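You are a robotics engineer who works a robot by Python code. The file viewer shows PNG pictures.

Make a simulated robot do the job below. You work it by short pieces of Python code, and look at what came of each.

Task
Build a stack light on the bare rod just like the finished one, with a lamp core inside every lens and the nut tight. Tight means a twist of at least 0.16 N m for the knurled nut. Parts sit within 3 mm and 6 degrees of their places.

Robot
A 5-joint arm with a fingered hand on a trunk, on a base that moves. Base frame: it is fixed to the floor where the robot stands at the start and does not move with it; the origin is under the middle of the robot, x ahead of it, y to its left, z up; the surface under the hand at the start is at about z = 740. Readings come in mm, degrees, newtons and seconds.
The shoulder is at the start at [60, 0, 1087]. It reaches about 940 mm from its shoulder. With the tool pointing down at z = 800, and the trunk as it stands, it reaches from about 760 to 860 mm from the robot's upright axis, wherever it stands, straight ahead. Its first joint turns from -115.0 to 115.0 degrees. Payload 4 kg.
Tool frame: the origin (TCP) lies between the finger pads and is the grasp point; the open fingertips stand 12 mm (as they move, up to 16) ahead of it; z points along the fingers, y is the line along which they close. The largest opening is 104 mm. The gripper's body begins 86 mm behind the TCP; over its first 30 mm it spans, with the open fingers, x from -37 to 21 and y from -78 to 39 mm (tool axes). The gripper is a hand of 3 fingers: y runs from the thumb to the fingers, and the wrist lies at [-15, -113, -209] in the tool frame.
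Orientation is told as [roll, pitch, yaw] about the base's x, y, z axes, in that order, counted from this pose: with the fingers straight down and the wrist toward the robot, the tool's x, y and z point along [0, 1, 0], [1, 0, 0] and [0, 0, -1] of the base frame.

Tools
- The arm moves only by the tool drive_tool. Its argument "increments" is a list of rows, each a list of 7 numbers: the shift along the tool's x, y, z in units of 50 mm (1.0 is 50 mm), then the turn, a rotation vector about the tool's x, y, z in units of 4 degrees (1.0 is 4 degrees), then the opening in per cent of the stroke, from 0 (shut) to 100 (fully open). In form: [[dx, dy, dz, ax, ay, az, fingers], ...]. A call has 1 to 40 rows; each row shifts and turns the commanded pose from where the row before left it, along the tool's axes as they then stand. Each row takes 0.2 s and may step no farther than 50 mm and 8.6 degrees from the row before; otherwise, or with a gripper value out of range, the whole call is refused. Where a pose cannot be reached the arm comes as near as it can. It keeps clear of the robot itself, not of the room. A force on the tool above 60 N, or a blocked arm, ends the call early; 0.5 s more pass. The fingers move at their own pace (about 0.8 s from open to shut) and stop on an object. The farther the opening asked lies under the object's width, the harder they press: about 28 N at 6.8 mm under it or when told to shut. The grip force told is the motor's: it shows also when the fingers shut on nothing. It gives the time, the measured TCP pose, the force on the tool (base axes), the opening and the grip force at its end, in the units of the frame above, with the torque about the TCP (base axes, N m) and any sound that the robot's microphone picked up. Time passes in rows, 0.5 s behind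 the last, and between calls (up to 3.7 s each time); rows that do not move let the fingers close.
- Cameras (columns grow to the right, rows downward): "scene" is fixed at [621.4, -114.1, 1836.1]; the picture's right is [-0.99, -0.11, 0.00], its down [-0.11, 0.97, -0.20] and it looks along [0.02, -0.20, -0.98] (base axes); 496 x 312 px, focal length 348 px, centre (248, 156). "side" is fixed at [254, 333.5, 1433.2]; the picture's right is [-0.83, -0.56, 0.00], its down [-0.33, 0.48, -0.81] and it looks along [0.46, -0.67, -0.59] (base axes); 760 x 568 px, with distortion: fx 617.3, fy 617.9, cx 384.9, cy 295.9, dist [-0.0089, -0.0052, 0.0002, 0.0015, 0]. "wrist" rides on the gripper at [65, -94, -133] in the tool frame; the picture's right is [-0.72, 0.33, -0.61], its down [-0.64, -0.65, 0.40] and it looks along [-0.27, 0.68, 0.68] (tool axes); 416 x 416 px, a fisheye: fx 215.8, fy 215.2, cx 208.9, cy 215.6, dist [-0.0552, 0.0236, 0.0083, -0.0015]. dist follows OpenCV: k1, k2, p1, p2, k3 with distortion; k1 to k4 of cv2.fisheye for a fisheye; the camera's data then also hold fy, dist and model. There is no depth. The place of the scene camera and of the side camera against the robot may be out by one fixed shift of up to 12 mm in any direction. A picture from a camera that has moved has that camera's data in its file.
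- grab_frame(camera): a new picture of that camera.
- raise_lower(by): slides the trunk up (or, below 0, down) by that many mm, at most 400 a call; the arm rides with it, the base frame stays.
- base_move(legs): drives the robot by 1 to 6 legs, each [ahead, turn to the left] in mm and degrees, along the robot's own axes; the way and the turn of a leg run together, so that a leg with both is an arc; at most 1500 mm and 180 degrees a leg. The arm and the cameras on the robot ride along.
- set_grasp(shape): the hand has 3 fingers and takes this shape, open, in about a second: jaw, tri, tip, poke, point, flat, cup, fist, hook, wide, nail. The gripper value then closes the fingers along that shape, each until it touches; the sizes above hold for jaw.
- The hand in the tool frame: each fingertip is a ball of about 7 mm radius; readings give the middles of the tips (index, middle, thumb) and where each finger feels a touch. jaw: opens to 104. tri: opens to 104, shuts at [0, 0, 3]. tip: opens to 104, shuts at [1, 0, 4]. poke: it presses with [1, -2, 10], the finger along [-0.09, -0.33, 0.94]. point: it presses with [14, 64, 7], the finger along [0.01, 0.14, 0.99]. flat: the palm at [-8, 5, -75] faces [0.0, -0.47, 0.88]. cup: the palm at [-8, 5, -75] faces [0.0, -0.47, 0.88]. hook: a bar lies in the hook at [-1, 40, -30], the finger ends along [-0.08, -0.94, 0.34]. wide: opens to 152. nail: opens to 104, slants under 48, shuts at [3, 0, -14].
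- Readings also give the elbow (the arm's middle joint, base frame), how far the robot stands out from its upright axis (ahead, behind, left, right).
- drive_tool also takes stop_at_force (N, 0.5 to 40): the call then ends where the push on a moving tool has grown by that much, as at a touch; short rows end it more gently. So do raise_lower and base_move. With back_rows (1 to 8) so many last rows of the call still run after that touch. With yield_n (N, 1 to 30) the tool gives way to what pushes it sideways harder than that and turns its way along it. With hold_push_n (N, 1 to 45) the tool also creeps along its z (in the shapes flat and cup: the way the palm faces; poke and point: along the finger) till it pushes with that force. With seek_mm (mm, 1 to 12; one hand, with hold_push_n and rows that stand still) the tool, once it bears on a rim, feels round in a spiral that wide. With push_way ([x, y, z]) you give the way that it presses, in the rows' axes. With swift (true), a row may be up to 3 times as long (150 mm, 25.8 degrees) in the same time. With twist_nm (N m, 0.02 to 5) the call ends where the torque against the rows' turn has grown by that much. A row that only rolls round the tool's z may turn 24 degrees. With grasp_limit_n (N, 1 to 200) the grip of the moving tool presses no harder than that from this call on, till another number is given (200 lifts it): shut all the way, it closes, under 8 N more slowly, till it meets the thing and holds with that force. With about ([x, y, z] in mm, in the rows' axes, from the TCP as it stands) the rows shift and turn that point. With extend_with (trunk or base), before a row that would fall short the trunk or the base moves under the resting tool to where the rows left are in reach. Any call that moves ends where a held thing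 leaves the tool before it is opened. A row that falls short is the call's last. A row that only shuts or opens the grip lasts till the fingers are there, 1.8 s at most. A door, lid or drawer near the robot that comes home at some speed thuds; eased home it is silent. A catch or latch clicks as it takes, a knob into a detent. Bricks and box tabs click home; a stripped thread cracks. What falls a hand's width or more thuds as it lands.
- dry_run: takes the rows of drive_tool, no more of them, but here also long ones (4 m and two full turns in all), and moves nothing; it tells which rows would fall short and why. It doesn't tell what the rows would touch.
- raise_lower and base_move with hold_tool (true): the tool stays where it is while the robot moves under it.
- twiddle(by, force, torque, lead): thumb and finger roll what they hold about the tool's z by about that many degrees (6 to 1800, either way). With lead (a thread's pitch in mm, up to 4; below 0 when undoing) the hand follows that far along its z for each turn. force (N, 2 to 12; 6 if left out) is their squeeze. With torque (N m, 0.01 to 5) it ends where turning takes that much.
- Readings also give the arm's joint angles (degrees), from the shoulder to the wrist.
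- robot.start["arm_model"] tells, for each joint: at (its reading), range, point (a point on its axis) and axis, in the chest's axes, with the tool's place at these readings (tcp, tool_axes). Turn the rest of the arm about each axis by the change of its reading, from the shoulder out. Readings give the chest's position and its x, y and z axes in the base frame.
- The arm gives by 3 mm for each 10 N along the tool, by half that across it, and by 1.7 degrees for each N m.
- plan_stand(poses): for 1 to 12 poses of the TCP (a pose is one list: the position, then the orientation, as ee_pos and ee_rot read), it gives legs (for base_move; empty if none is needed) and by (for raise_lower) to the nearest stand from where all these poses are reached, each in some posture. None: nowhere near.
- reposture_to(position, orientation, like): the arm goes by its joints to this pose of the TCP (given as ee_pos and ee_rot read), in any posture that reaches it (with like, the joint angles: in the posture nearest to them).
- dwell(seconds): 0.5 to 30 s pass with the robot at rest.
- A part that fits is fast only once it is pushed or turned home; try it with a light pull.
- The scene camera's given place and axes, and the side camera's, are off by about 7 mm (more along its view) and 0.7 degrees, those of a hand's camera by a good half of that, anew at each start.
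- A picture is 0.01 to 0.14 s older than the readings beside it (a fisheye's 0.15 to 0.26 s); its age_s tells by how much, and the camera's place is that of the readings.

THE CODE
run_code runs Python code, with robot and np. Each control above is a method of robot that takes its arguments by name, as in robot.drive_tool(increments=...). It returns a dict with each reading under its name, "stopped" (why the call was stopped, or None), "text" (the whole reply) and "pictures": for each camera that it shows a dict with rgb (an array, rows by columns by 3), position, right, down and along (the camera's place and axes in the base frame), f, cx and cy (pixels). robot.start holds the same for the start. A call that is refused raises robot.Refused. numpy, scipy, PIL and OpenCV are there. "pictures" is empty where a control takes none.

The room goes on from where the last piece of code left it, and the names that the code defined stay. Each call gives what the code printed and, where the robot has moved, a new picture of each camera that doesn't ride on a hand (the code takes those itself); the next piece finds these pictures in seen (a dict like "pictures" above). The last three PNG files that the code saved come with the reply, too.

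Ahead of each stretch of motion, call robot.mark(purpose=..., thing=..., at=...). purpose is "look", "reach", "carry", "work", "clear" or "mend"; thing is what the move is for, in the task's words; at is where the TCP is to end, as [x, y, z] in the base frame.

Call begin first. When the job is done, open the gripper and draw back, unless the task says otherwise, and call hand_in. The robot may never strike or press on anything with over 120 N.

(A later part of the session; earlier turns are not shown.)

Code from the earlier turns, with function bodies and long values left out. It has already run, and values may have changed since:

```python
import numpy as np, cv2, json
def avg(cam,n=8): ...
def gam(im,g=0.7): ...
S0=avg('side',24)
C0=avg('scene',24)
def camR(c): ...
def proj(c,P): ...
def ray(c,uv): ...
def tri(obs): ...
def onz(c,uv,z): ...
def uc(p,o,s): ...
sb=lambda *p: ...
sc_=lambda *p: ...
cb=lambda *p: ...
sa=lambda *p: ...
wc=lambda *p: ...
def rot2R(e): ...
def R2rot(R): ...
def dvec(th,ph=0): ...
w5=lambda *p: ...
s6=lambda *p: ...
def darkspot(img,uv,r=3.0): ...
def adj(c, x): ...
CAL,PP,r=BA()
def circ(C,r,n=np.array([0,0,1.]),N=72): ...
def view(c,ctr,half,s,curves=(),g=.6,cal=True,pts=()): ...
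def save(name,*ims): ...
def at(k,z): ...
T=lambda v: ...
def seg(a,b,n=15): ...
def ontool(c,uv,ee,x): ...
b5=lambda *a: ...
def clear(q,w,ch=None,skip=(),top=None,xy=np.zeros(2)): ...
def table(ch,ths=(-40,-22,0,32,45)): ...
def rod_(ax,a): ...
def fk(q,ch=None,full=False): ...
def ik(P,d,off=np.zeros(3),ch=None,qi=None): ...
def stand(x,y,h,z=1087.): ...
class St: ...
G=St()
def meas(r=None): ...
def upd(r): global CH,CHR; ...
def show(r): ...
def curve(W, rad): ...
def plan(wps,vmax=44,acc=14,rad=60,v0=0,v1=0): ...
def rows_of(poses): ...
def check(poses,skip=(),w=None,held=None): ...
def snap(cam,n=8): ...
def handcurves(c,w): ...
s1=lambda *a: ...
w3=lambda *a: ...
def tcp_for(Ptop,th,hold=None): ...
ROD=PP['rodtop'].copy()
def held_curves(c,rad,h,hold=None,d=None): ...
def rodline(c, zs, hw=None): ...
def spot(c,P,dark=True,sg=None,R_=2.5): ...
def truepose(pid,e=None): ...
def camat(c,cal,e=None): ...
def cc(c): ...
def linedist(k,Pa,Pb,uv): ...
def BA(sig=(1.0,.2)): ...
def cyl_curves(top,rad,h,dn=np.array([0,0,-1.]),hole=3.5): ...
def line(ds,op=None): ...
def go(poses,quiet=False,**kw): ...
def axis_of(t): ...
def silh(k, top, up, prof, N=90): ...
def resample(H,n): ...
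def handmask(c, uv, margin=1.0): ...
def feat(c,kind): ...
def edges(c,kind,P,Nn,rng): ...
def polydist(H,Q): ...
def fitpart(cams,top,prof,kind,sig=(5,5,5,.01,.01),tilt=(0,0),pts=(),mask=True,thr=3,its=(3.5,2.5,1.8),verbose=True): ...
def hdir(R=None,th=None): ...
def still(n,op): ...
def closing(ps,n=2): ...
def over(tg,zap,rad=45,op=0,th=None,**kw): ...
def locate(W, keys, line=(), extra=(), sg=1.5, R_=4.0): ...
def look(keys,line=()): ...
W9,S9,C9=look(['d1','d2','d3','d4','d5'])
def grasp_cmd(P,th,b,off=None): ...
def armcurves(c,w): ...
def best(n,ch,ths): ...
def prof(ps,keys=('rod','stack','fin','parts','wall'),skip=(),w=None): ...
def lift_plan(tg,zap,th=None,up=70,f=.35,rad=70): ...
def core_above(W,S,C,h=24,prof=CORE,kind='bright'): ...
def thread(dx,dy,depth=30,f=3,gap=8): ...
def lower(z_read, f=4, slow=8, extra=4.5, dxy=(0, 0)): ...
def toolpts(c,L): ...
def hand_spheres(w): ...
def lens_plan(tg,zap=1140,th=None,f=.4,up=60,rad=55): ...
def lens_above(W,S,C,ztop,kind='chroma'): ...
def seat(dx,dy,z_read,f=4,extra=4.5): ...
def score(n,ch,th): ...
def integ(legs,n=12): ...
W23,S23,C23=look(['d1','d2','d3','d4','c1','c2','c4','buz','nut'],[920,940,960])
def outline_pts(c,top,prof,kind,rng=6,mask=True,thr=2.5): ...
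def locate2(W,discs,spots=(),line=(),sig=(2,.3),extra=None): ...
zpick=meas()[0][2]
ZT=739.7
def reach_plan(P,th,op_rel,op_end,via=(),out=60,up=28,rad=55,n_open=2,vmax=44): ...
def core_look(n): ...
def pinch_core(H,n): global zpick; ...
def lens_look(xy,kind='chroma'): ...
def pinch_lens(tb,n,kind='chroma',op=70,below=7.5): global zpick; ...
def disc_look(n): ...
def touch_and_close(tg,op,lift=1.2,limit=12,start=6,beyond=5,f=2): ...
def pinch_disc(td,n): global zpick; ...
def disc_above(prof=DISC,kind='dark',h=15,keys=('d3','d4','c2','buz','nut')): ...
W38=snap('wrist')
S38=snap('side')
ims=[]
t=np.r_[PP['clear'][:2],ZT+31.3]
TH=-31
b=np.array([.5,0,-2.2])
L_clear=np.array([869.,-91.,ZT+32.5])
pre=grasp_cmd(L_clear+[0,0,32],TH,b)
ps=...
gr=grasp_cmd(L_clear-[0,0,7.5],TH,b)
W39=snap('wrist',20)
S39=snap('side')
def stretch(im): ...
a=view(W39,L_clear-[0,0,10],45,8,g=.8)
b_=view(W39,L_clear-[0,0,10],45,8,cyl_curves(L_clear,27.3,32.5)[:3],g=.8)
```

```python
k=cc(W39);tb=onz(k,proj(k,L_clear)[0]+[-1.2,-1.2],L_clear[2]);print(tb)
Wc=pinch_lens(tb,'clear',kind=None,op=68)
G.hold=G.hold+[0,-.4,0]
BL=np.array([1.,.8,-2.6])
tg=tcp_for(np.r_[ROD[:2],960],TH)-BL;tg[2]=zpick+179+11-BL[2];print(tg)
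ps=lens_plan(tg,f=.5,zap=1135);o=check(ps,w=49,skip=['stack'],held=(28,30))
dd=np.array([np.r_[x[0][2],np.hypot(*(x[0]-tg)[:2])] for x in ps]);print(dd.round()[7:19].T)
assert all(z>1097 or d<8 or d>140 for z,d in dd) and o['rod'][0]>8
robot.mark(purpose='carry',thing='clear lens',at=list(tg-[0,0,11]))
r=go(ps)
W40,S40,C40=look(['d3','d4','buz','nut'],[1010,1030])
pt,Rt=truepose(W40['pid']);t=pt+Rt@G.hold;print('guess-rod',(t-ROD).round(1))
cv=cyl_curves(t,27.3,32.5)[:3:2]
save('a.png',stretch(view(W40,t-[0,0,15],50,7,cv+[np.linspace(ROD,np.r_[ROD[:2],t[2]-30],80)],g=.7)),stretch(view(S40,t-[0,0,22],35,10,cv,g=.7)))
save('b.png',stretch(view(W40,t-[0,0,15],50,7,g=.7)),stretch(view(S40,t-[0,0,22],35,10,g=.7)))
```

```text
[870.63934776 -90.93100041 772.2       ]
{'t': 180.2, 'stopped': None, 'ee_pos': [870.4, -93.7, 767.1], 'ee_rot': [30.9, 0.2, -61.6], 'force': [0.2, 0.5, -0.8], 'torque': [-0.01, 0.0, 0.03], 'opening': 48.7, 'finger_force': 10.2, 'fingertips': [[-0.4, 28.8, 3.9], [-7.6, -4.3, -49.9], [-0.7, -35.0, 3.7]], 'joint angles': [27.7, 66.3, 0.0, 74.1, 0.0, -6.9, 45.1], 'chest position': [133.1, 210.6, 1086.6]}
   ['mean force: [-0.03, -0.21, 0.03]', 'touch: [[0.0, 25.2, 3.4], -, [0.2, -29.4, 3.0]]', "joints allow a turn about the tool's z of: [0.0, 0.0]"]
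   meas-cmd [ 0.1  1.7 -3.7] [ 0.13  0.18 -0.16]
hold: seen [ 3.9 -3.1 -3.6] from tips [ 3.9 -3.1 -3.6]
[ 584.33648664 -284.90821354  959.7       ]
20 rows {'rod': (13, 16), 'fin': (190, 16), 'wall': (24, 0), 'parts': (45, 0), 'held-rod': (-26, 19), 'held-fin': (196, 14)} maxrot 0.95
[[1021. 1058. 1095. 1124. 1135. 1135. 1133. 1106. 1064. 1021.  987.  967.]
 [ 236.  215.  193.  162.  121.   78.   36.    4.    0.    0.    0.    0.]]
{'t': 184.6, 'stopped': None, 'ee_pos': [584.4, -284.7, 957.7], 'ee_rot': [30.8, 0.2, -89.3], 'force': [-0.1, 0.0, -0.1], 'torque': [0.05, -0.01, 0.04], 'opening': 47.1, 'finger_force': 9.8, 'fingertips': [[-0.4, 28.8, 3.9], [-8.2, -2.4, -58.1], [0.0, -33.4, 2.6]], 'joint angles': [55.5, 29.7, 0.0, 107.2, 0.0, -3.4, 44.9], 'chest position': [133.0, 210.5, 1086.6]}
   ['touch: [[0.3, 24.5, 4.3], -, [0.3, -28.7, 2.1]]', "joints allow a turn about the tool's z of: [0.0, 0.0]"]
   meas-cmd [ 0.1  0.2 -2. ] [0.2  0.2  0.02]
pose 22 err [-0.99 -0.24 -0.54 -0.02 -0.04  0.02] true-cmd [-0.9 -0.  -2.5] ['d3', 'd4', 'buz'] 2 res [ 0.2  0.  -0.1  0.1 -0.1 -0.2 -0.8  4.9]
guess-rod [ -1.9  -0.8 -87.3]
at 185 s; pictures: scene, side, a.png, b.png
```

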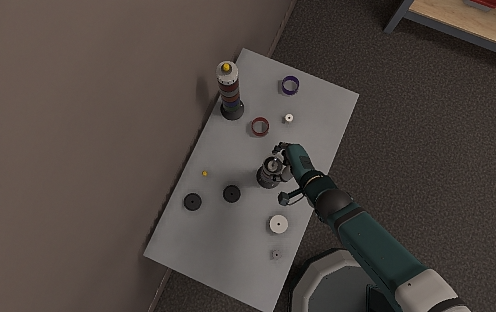

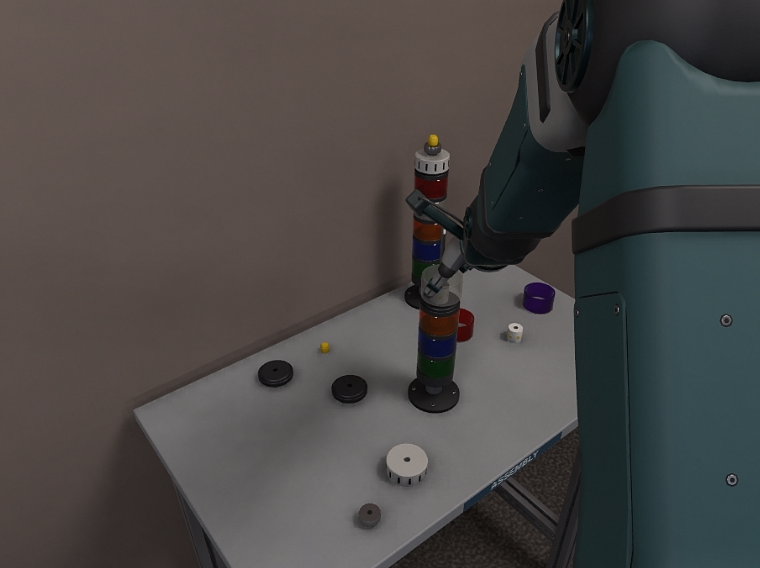

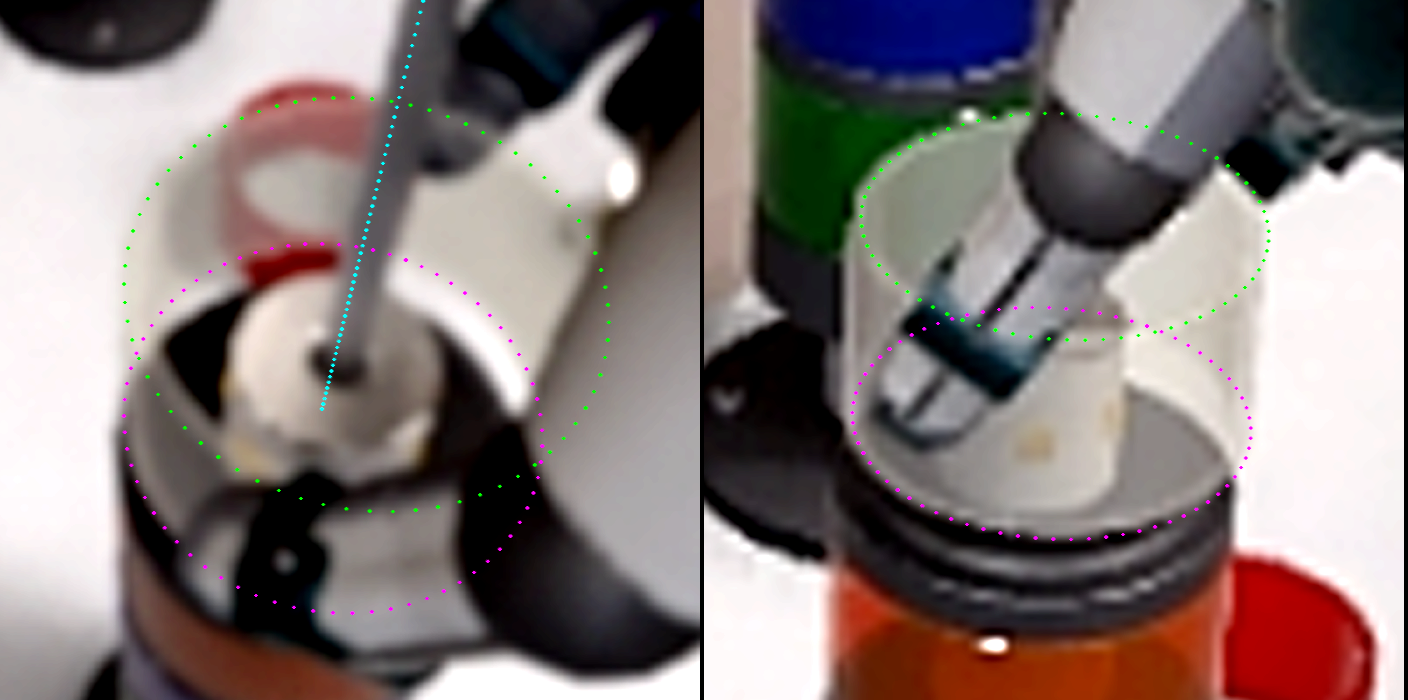

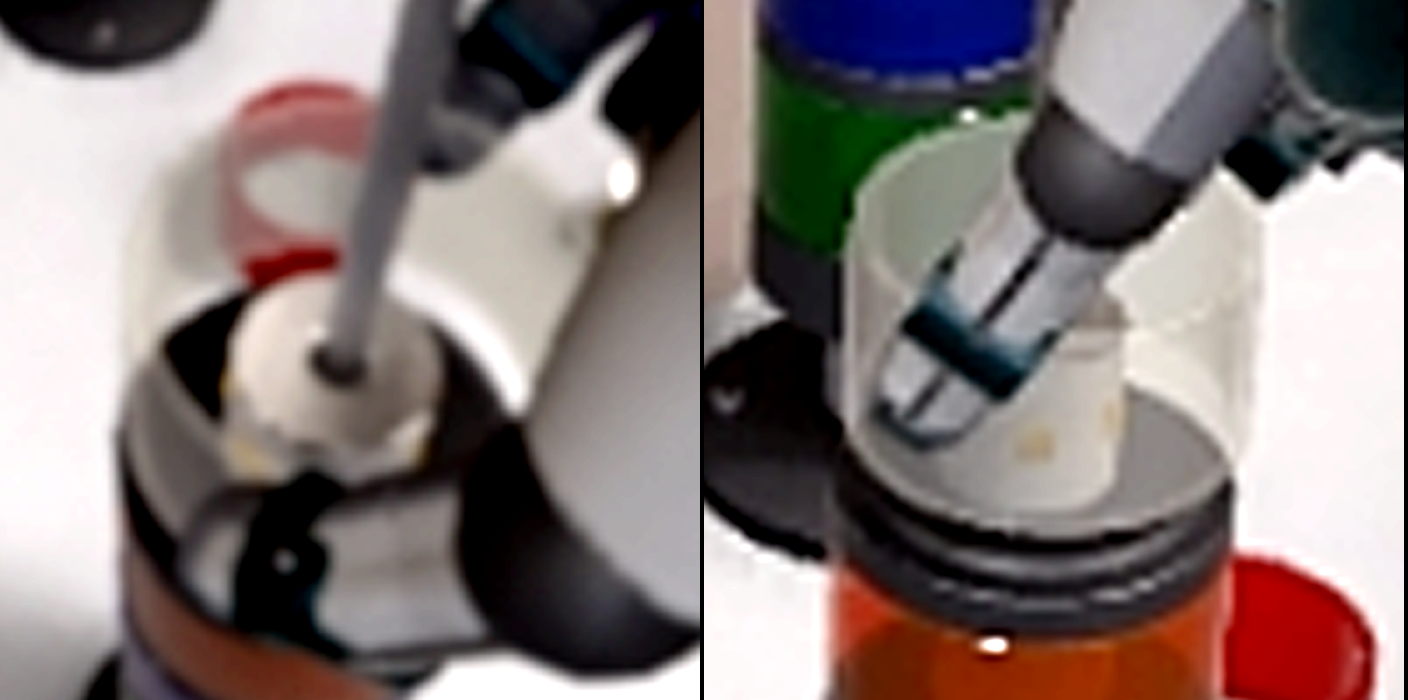

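```python
r=seat(1.4,1.1,zpick+179.3)
W41=snap('wrist');S41=snap('side')
save('a.png',stretch(view(W41,meas()[0]-[0,0,10],55,7,g=.6)),stretch(view(S41,meas()[0]-[0,0,20],36,11,g=.6)))
```

```text
{'t': 186.8, 'stopped': "stopped in row 8: the force on the tool changed by as much as was asked; the commanded pose now lies on the row's line, as far along as the tool got", 'ee_pos': [585.9, -282.4, 948.2], 'ee_rot': [30.9, 0.3, -89.3], 'force': [-0.4, -0.8, 1.6], 'torque': [-0.02, 0.01, 0.01], 'opening': 47.3, 'finger_force': 9.8, 'fingertips': [[-0.4, 28.8, 3.9], [-8.2, -2.4, -58.1], [0.0, -33.4, 2.6]], 'joint angles': [55.4, 30.9, 0.0, 107.4, 0.0, -4.8, 45.0], 'chest position': [133.0, 210.7, 1086.6]}
   ['touch: [[-0.6, 24.8, 4.8], -, [0.3, -29.4, 2.8]]', "joints allow a turn about the tool's z of: [0.0, 0.0]", "stopped in row 8: the force on the tool changed by as much as was asked; the commanded pose now lies on the row's line, as far along as the tool got"]
   meas-cmd [ 0.1  0.2 -2. ] [ 0.3   0.1  -0.21]
   seated at 948.2 expected 946.4000000000001
at 187 s; pictures: scene, side, a.png
```

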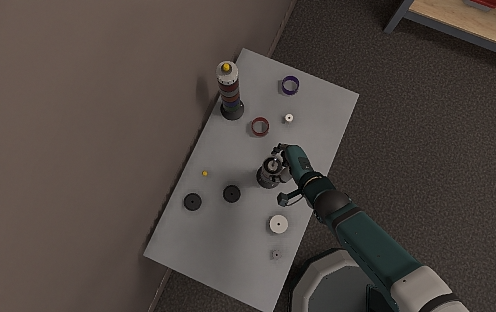

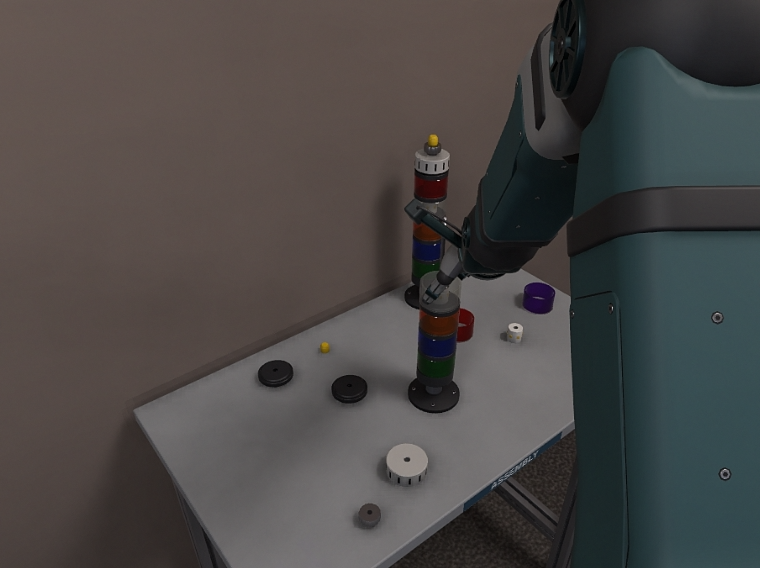

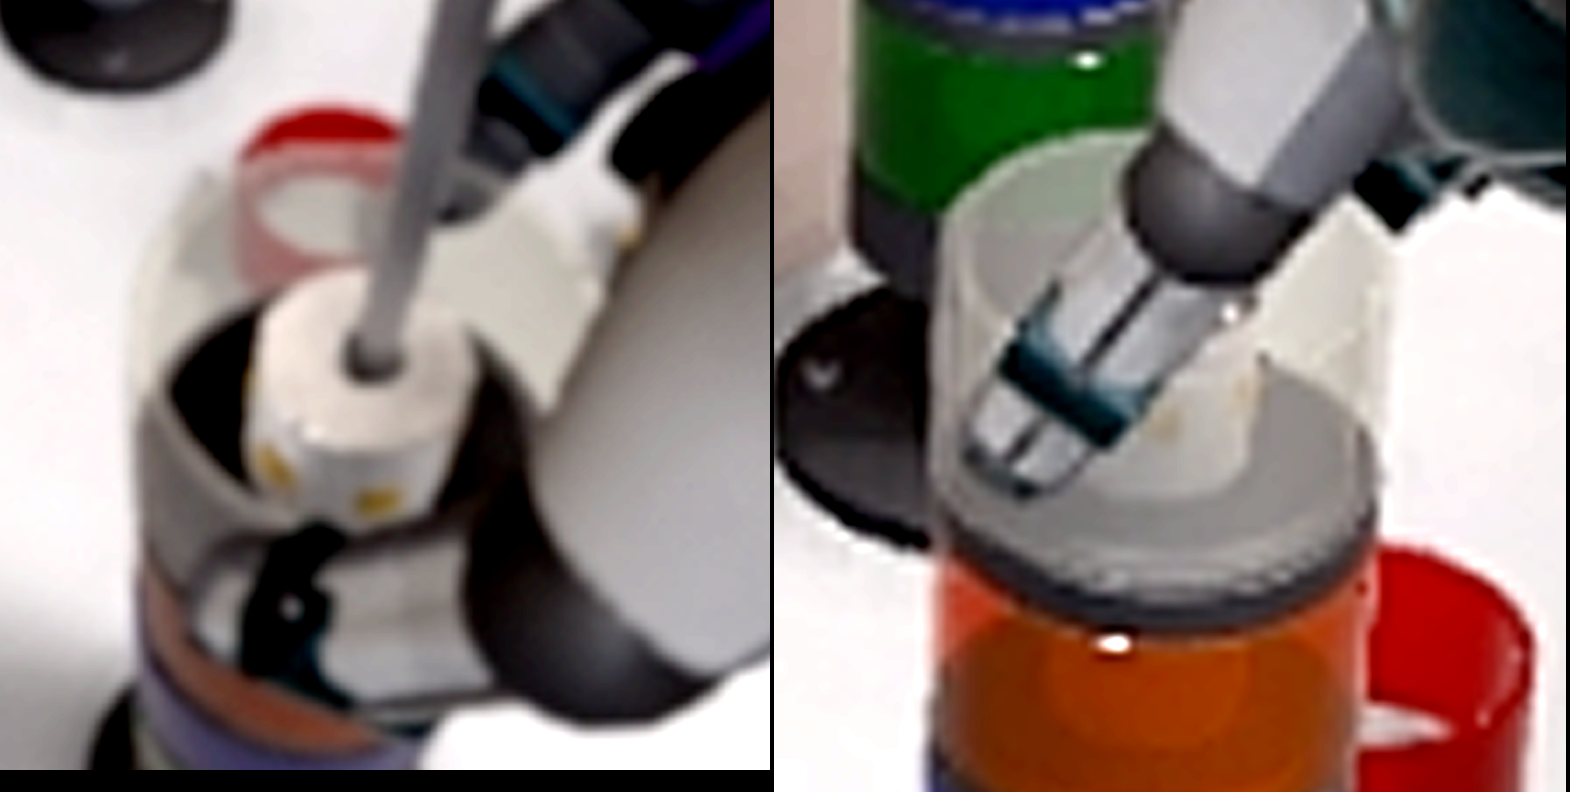

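```python
G.top=952;TH=-21;b=np.array([.5,1.,-2.5])
pre=grasp_cmd(at('d3',ZT+50),TH,b)
G.op=74
ps=still(2,74)+plan([(G.p-hdir()*14+[0,0,40],G.th,74),(np.r_[G.p[:2]-hdir()[:2]*10,1108],G.th,74),(np.r_[pre[:2]+[-4,4],1085],-23,70),(pre,TH,68)],rad=60)
prof(ps);o=check(ps[4:]);assert min(v[0] for v in o.values())>17
robot.mark(purpose='reach',thing='disc',at=list(at('d3',ZT+11)))
r=go(ps)
td,W42=disc_look('d3')
```

```text
[ 586. -283.  950.] -31 74 {'rod': 11, 'stack': 2}
[ 586. -283.  950.] -31 74 {'rod': 11, 'stack': 2}
[ 584. -283.  957.] -31 74 {'rod': 13, 'stack': 8}
[ 579. -283.  977.] -31 74 {'rod': 18, 'stack': 19}
[ 574. -283. 1011.] -31 74 {'rod': 23}
[ 574. -283. 1054.] -31 74 {'rod': 28}
[ 589. -275. 1091.] -30 74 {'rod': 45}
[ 621. -255. 1099.] -28 72 {}
[ 654. -234. 1091.] -26 71 {}
[ 682. -218. 1069.] -24 70 {}
[ 693. -212. 1029.] -23 70 {}
[ 694. -212.  986.] -22 69 {}
[ 694. -213.  943.] -22 69 {}
[ 695. -213.  900.] -22 69 {'stack': 36}
[ 695. -214.  857.] -21 68 {'stack': 29}
[ 696. -214.  823.] -21 68 {'stack': 30}
[ 696. -215.  802.] -21 68 {'stack': 30, 'parts': 40}
[ 696. -215.  795.] -21 68 {'stack': 30, 'parts': 33}
14 rows {'rod': (23, 0), 'fin': (188, 0), 'wall': (147, 12), 'stack': (29, 10), 'parts': (33, 13)} maxrot 1.49
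{'t': 191.7, 'stopped': None, 'ee_pos': [696.3, -216.6, 791.2], 'ee_rot': [20.9, 0.2, -68.5], 'force': [0.2, 0.2, 0.7], 'torque': [0.0, 0.0, 0.0], 'opening': 72.3, 'finger_force': 0.1, 'fingertips': [[-0.4, 43.0, 3.7], [-8.8, -3.4, -46.4], [-0.5, -43.9, 3.4]], 'joint angles': [43.7, 53.5, 0.0, 93.5, 0.0, -8.6, 32.6], 'chest position': [133.1, 210.5, 1086.6]}
   ["joints allow a turn about the tool's z of: [0.0, 0.0]"]
   meas-cmd [ 0.1 -1.7 -4.2] [ 0.15  0.17 -0.05]
top [ 698.3 -209.9  754. ] tilt [ 0. -0.] edge bias [-0.19] n [49] sd [0.21 0.18 0.3  0.01 0.01] cost 2.6
known [ 697.1 -211.4  753.2]
at 192 s; pictures: scene, side, a.png
```

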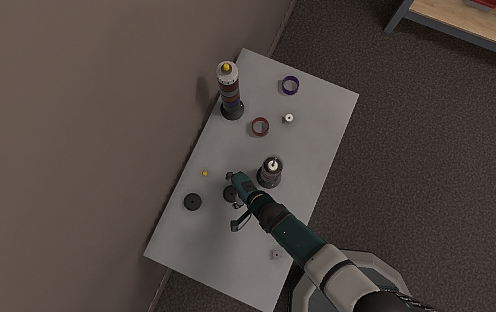

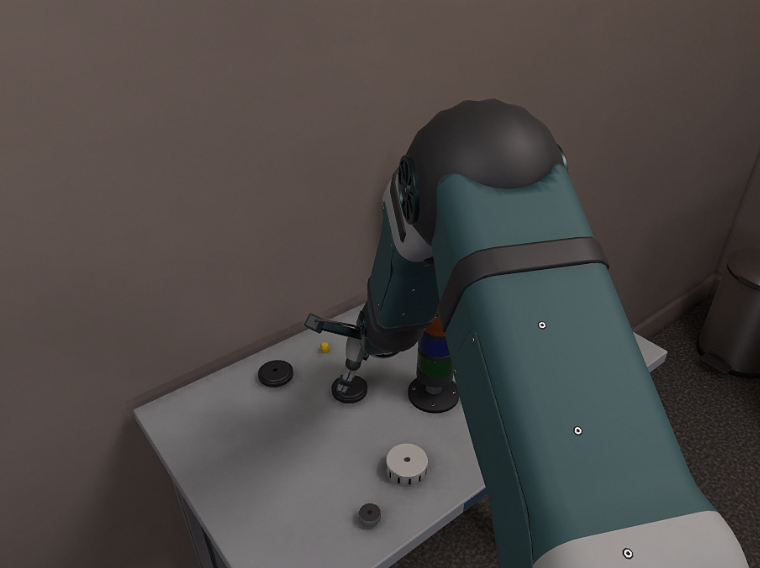

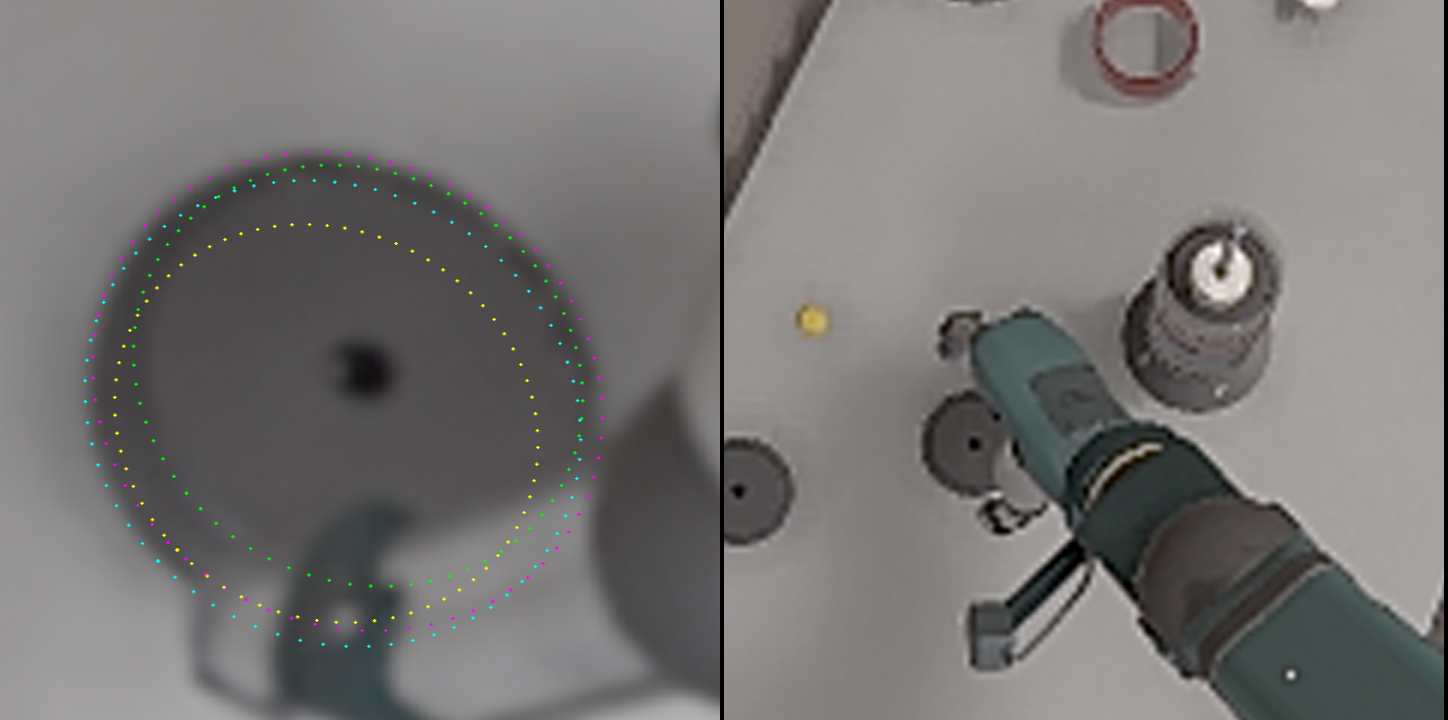

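```python
pinch_disc(td,'d3')
tg=tcp_for(ROD+[0,0,2+15+10],TH)-np.array([.5,-.3,-3]);print(tg)
ps=plan([(G.p+[0,0,100],TH,0),(np.r_[G.p[:2]+[-8,-4],1105],TH,0),(tg,TH,0)],rad=60)
o=check(ps,w=49,held=(28,11));assert min(v[0] for v in o.values())>=9
robot.mark(purpose='carry',thing='disc',at=[float(tg[0]),float(tg[1]),961.])
r=go(ps)
W43,S43,C43=disc_above(keys=('d4','buz','nut','c4'))
```

```text
meas-cmd [ 0.9 -1.1 -4.1] [ 0.2   0.3  -0.15]
{'t': 196.6, 'stopped': None, 'ee_pos': [697.9, -211.2, 752.5], 'ee_rot': [20.8, 0.3, -68.2], 'force': [-0.2, -0.3, -0.6], 'torque': [-0.01, 0.02, 0.01], 'opening': 48.2, 'finger_force': 11.9, 'fingertips': [[-0.4, 31.1, 4.0], [-8.1, -3.2, -55.6], [-0.8, -32.0, 3.8]], 'joint angles': [43.3, 58.4, 0.0, 91.8, 0.0, -11.7, 32.4], 'chest position': [133.1, 210.5, 1086.6]}
   ['mean force: [0.05, -0.07, 0.03]', 'touch: [[0.5, 26.9, 3.1], -, [-1.3, -28.0, 3.7]]', "joints allow a turn about the tool's z of: [0.0, 0.0]", 'a touch in row 5; it went on from row 8']
top [ 697.6 -209.6  754.9] tilt [-0. -0.] edge bias [-0.17] n [34] sd [0.24 0.21 0.3  0.01 0.01] cost 0.9
hold: seen [ 1.2 -1.6 -2.1] from tips [ 1.7 -0.4 -2. ]
[ 585.87992212 -281.41741979 1077.17414805]
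14 rows {'rod': (28, 13), 'fin': (195, 12), 'wall': (154, 0), 'stack': (33, 3), 'parts': (69, 0), 'held-rod': (14, 13), 'held-fin': (198, 12)} maxrot 0.9
{'t': 199.8, 'stopped': None, 'ee_pos': [587.4, -283.2, 1073.4], 'ee_rot': [20.7, 0.3, -79.7], 'force': [0.5, 0.5, 0.3], 'torque': [-0.01, 0.04, 0.01], 'opening': 47.9, 'finger_force': 12.1, 'fingertips': [[0.0, 31.8, 4.0], [-8.9, -2.4, -58.9], [-0.4, -31.4, 3.1]], 'joint angles': [55.0, 21.3, 0.0, 95.2, 0.0, 22.1, 32.4], 'chest position': [133.1, 210.5, 1086.6]}
   ['touch: [[1.3, 28.5, 5.0], -, [0.2, -26.6, 2.8]]', "joints allow a turn about the tool's z of: [0.0, 0.0]"]
   meas-cmd [ 1.5 -1.8 -3.8] [0.24 0.35 0.05]
pose 23 err [-0.48  1.13 -0.03  0.17  0.11  0.04] true-cmd [ 1.  -0.7 -3.8] ['d4', 'buz', 'nut'] 0 res [ 0.1  0.2 -0.  -0.3 -0.1  0.7]
guess-rod [ 0.6 -0.4 26.2]
['wrist'] tilt [ 0.3 -0.2] top-rod [ 1.9 -1.2 26.2] bottom-rod [ 1.8 -1.2 11.2] [36]
['side'] tilt [ 2.5 -3. ] top-rod [ 0.3 -0.6 26.3] bottom-rod [-0.3  0.2 11.3] [39]
['scene'] tilt [-0.1  0.1] top-rod [-0.1 -1.4 26.2] bottom-rod [-0.1 -1.5 11.2] [30]
['wrist', 'side', 'scene'] tilt [ 1.  -3.2] top-rod [ 1.1 -2.  25.9] bottom-rod [ 0.9 -1.1 10.9] [35, 39, 29]
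at 200 s; pictures: scene, side, c.png, a.png
```

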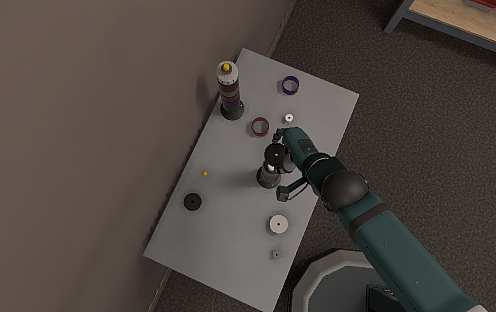

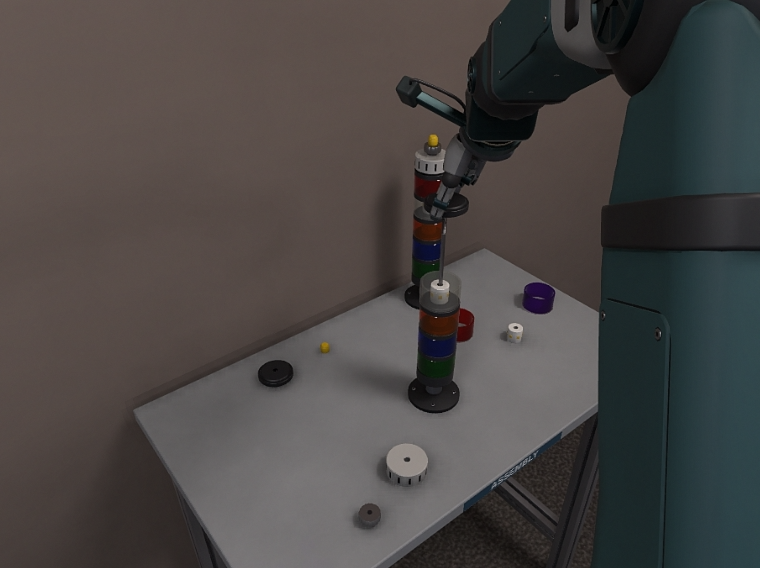

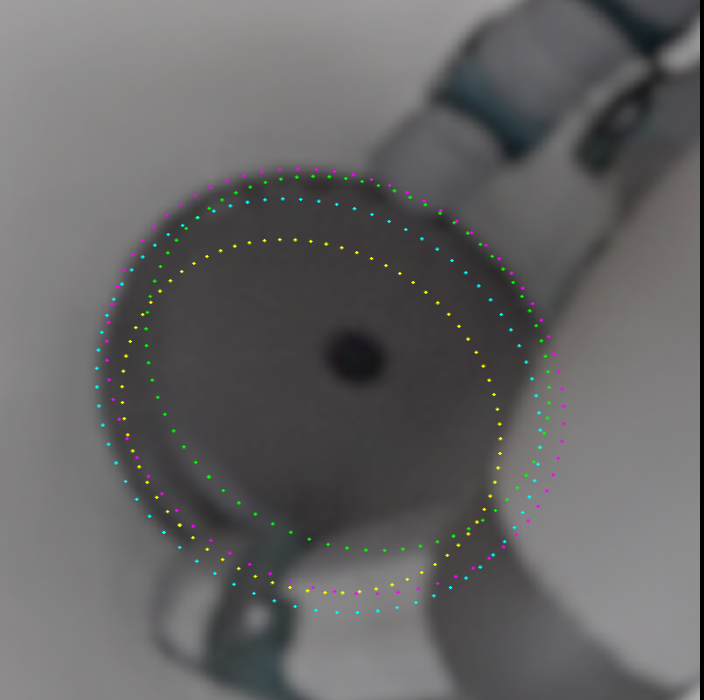

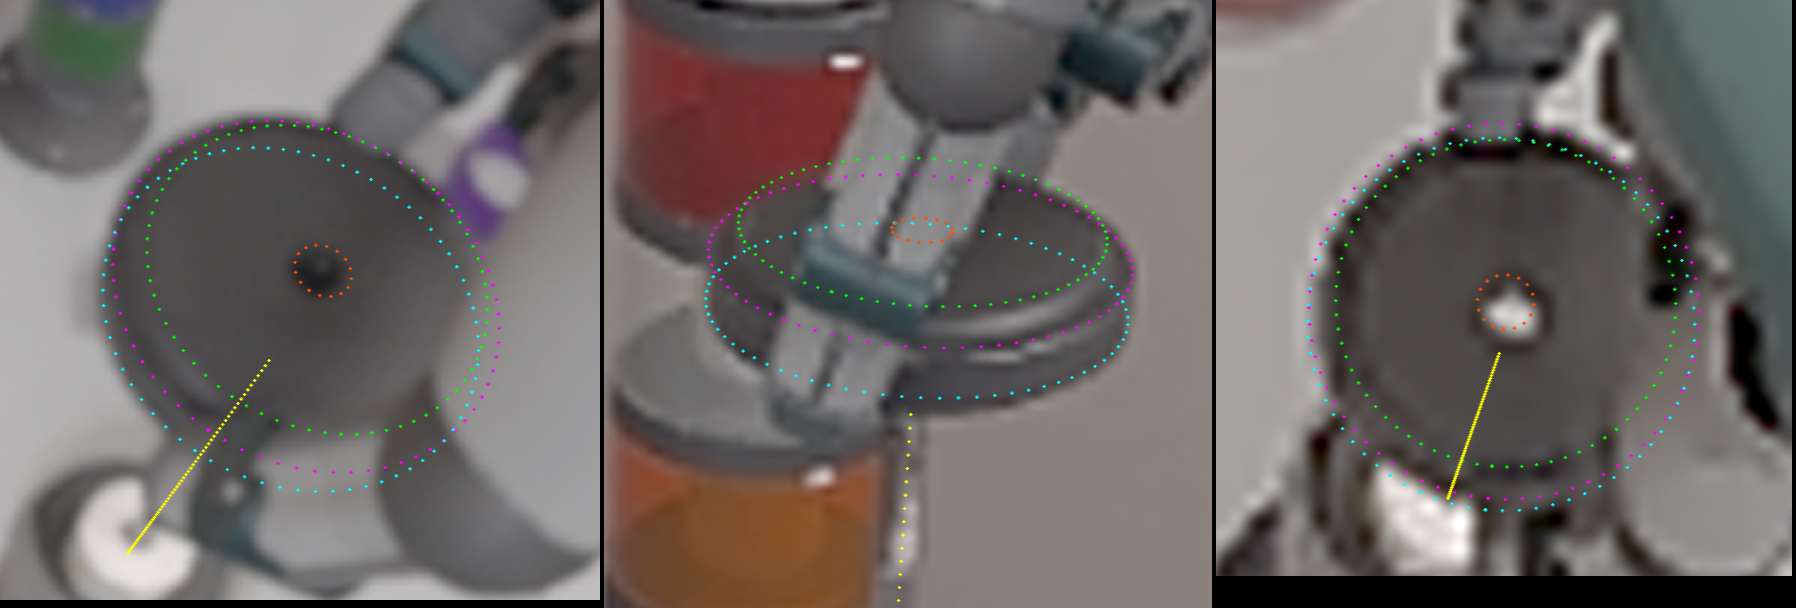

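```python
if thread(-.3,1.1,31):
    lower(zpick+208)
W44=snap('wrist');S44=snap('side')
save('a.png',view(W44,meas()[0],55,7,g=.5),view(S44,meas()[0]-[0,0,15],36,11,g=.5))
```

```text
{'t': 201.9, 'stopped': None, 'ee_pos': [585.9, -282.0, 1041.7], 'ee_rot': [20.7, 0.3, -79.7], 'force': [-0.5, -0.6, -0.4], 'torque': [0.01, 0.0, 0.0], 'opening': 47.9, 'finger_force': 11.9, 'fingertips': [[0.0, 31.8, 4.0], [-8.9, -2.4, -58.9], [0.7, -30.9, 2.7]], 'joint angles': [54.9, 23.1, 0.0, 97.9, 0.0, 17.7, 32.4], 'chest position': [133.1, 210.5, 1086.6]}
   ['touch: [[1.0, 27.3, 5.0], -, [0.9, -27.3, 3.1]]', "joints allow a turn about the tool's z of: [0.0, 0.0]"]
   meas-cmd [ 0.3 -1.7 -4.5] [0.24 0.35 0.  ]
{'t': 203.4, 'stopped': None, 'ee_pos': [586.8, -280.6, 970.0], 'ee_rot': [20.7, 0.4, -79.6], 'force': [0.7, 0.8, 0.3], 'torque': [-0.02, 0.02, 0.0], 'opening': 48.0, 'finger_force': 12.0, 'fingertips': [[0.0, 31.8, 4.0], [-8.9, -2.4, -58.9], [0.3, -31.8, 3.1]], 'joint angles': [54.9, 29.1, 0.0, 101.8, 0.0, 7.7, 32.4], 'chest position': [133.1, 210.5, 1086.6]}
   ['touch: [[1.1, 27.8, 4.9], -, [-1.2, -26.5, 3.1]]', "joints allow a turn about the tool's z of: [0.0, 0.0]"]
   meas-cmd [ 1.2 -0.3 -3. ] [0.34 0.37 0.1 ]
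{'t': 205.3, 'stopped': "stopped in row 7: the force on the tool changed by as much as was asked; the commanded pose now lies on the row's line, as far along as the tool got", 'ee_pos': [585.9, -280.6, 959.7], 'ee_rot': [20.8, 0.2, -79.7], 'force': [2.1, 0.0, 2.3], 'torque': [-0.06, 0.0, 0.0], 'opening': 48.6, 'finger_force': 11.9, 'fingertips': [[0.0, 31.8, 4.0], [-8.9, -2.4, -58.9], [1.1, -31.9, 3.1]], 'joint angles': [55.0, 30.0, 0.0, 102.2, 0.0, 6.4, 32.3], 'chest position': [133.1, 210.7, 1086.6]}
   ['touch: [[-0.1, 27.5, 4.4], -, [-0.2, -27.8, 2.0]]', "joints allow a turn about the tool's z of: [0.0, 0.0]", "stopped in row 7: the force on the tool changed by as much as was asked; the commanded pose now lies on the row's line, as far along as the tool got"]
   meas-cmd [ 1.2 -0.3 -3. ] [0.16 0.23 0.09]
   seated at 959.7 expected 960.5
at 205 s; pictures: scene, side, a.png
```

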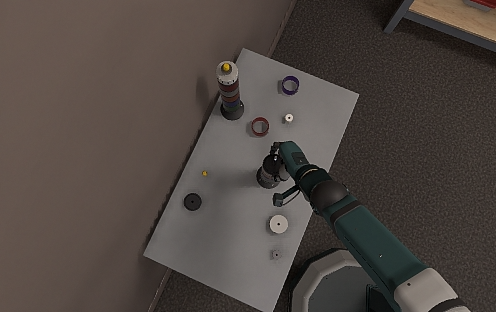

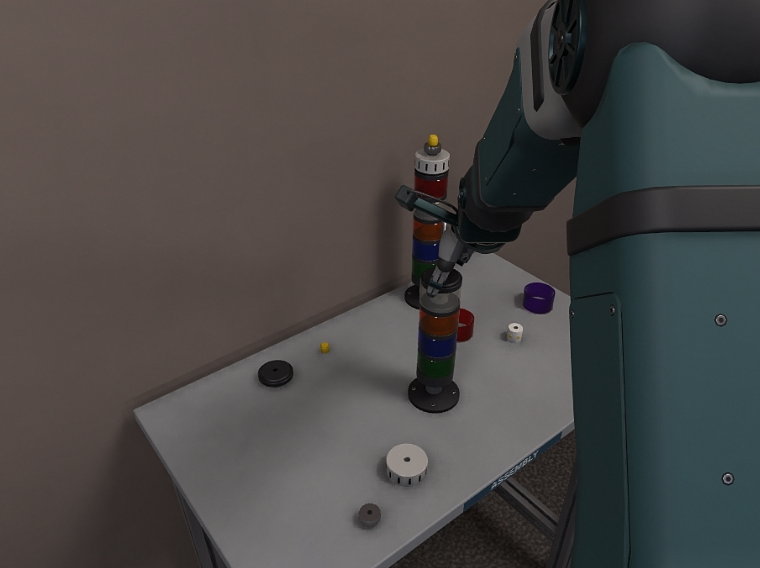

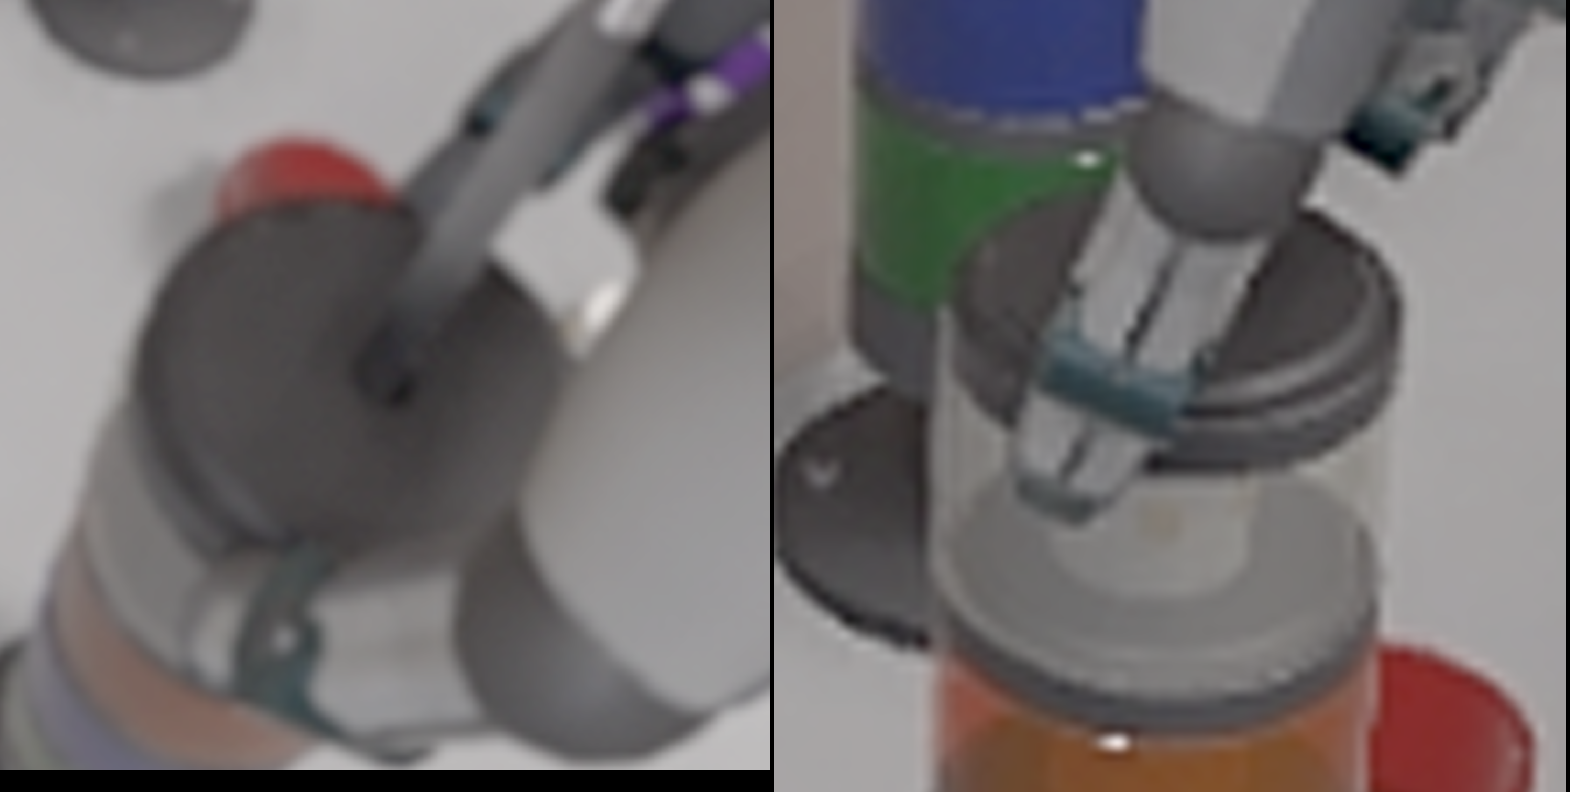

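```python
G.top=964;TH=-26;b=np.array([1.,0.,-3.5])
for th in(-20,-26,-32,-38):
    out=[]
    for dz in(0,40,100,160):
        P=grasp_cmd(np.r_[L_red[:2],ZT+25+dz],th,np.zeros(3));p_,R_,q,e=ik(P,dvec(th));c=clear(q,70,skip=G.gone|{'red','c4'},top=964);out.append({k:round(v) for k,v in c.items() if v<45})
    print(th,q.round(),out)
pre=grasp_cmd(at('c4',ZT+55),TH,b)
ps=reach_plan(pre,TH,74,46,via=[([512,-400,925],TH,58),(pre+[-6,10,45],TH,48)],out=72,up=8,rad=50)
prof(ps);o=check(ps[4:])
assert min(v[0] for v in o.values())>15
robot.mark(purpose='reach',thing='lamp core',at=list(at('c4',ZT+19)))
r=go(ps)
H=core_look('c4')
W45=snap('wrist');save('b.png',view(W45,(208,208),208,2.5,g=.6))
```

```text
-20 [59. 58. 57. 24. 31.] [{'rod': 32, 'stack': 9}, {'rod': 32, 'stack': 20}, {'rod': 35}, {}]
-26 [59. 56. 62. 17. 39.] [{'rod': 35, 'stack': 10}, {'rod': 35, 'stack': 16}, {'rod': 35, 'stack': 42}, {}]
-32 [59. 55. 67. 11. 46.] [{'rod': 37, 'stack': 12}, {'rod': 37, 'stack': 13}, {'rod': 37, 'stack': 34}, {}]
-38 [60. 53. 72.  3. 52.] [{'rod': 37, 'stack': 12}, {'rod': 37, 'stack': 12}, {'rod': 37, 'stack': 27}, {'rod': 43}]
[ 585. -280.  963.] -21 74 {'rod': 8, 'stack': 8}
[ 585. -280.  963.] -21 74 {'rod': 8, 'stack': 8}
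[ 578. -281.  963.] -21 74 {'rod': 15, 'stack': 9}
[ 559. -285.  966.] -21 74 {'rod': 35, 'stack': 16}
[ 530. -299.  965.] -21 73 {'stack': 29}
[ 513. -332.  954.] -23 68 {'stack': 37}
[ 513. -368.  938.] -24 63 {}
[ 515. -402.  916.] -26 58 {}
[ 521. -432.  888.] -26 53 {}
[ 529. -456.  855.] -26 50 {}
[ 534. -471.  826.] -26 47 {}
[ 537. -477.  808.] -26 46 {'parts': 37}
[ 538. -478.  801.] -26 46 {'parts': 30}
9 rows {'rod': (47, 3), 'fin': (156, 8), 'wall': (234, 8), 'stack': (29, 0), 'parts': (30, 8)} maxrot 1.41
{'t': 209.0, 'stopped': None, 'ee_pos': [540.1, -478.3, 798.8], 'ee_rot': [25.9, 0.2, -96.1], 'force': [0.4, -0.3, 0.6], 'torque': [-0.01, 0.0, -0.01], 'opening': 47.2, 'finger_force': 0.0, 'fingertips': [[0.7, 30.7, 3.6], [-9.0, -4.4, -47.6], [-0.1, -32.7, 2.7]], 'joint angles': [66.6, 67.2, 0.0, 63.6, 0.0, 5.3, 39.0], 'chest position': [133.1, 210.5, 1086.6]}
   ["joints allow a turn about the tool's z of: [0.0, 0.0]"]
   meas-cmd [ 2.4 -0.2 -2.5] [0.21 0.08 0.05]
hole [ 542.2 -477.2  763.7] known [ 540.4 -476.1  763.8]
at 209 s; pictures: scene, side, a.png, b.png
```

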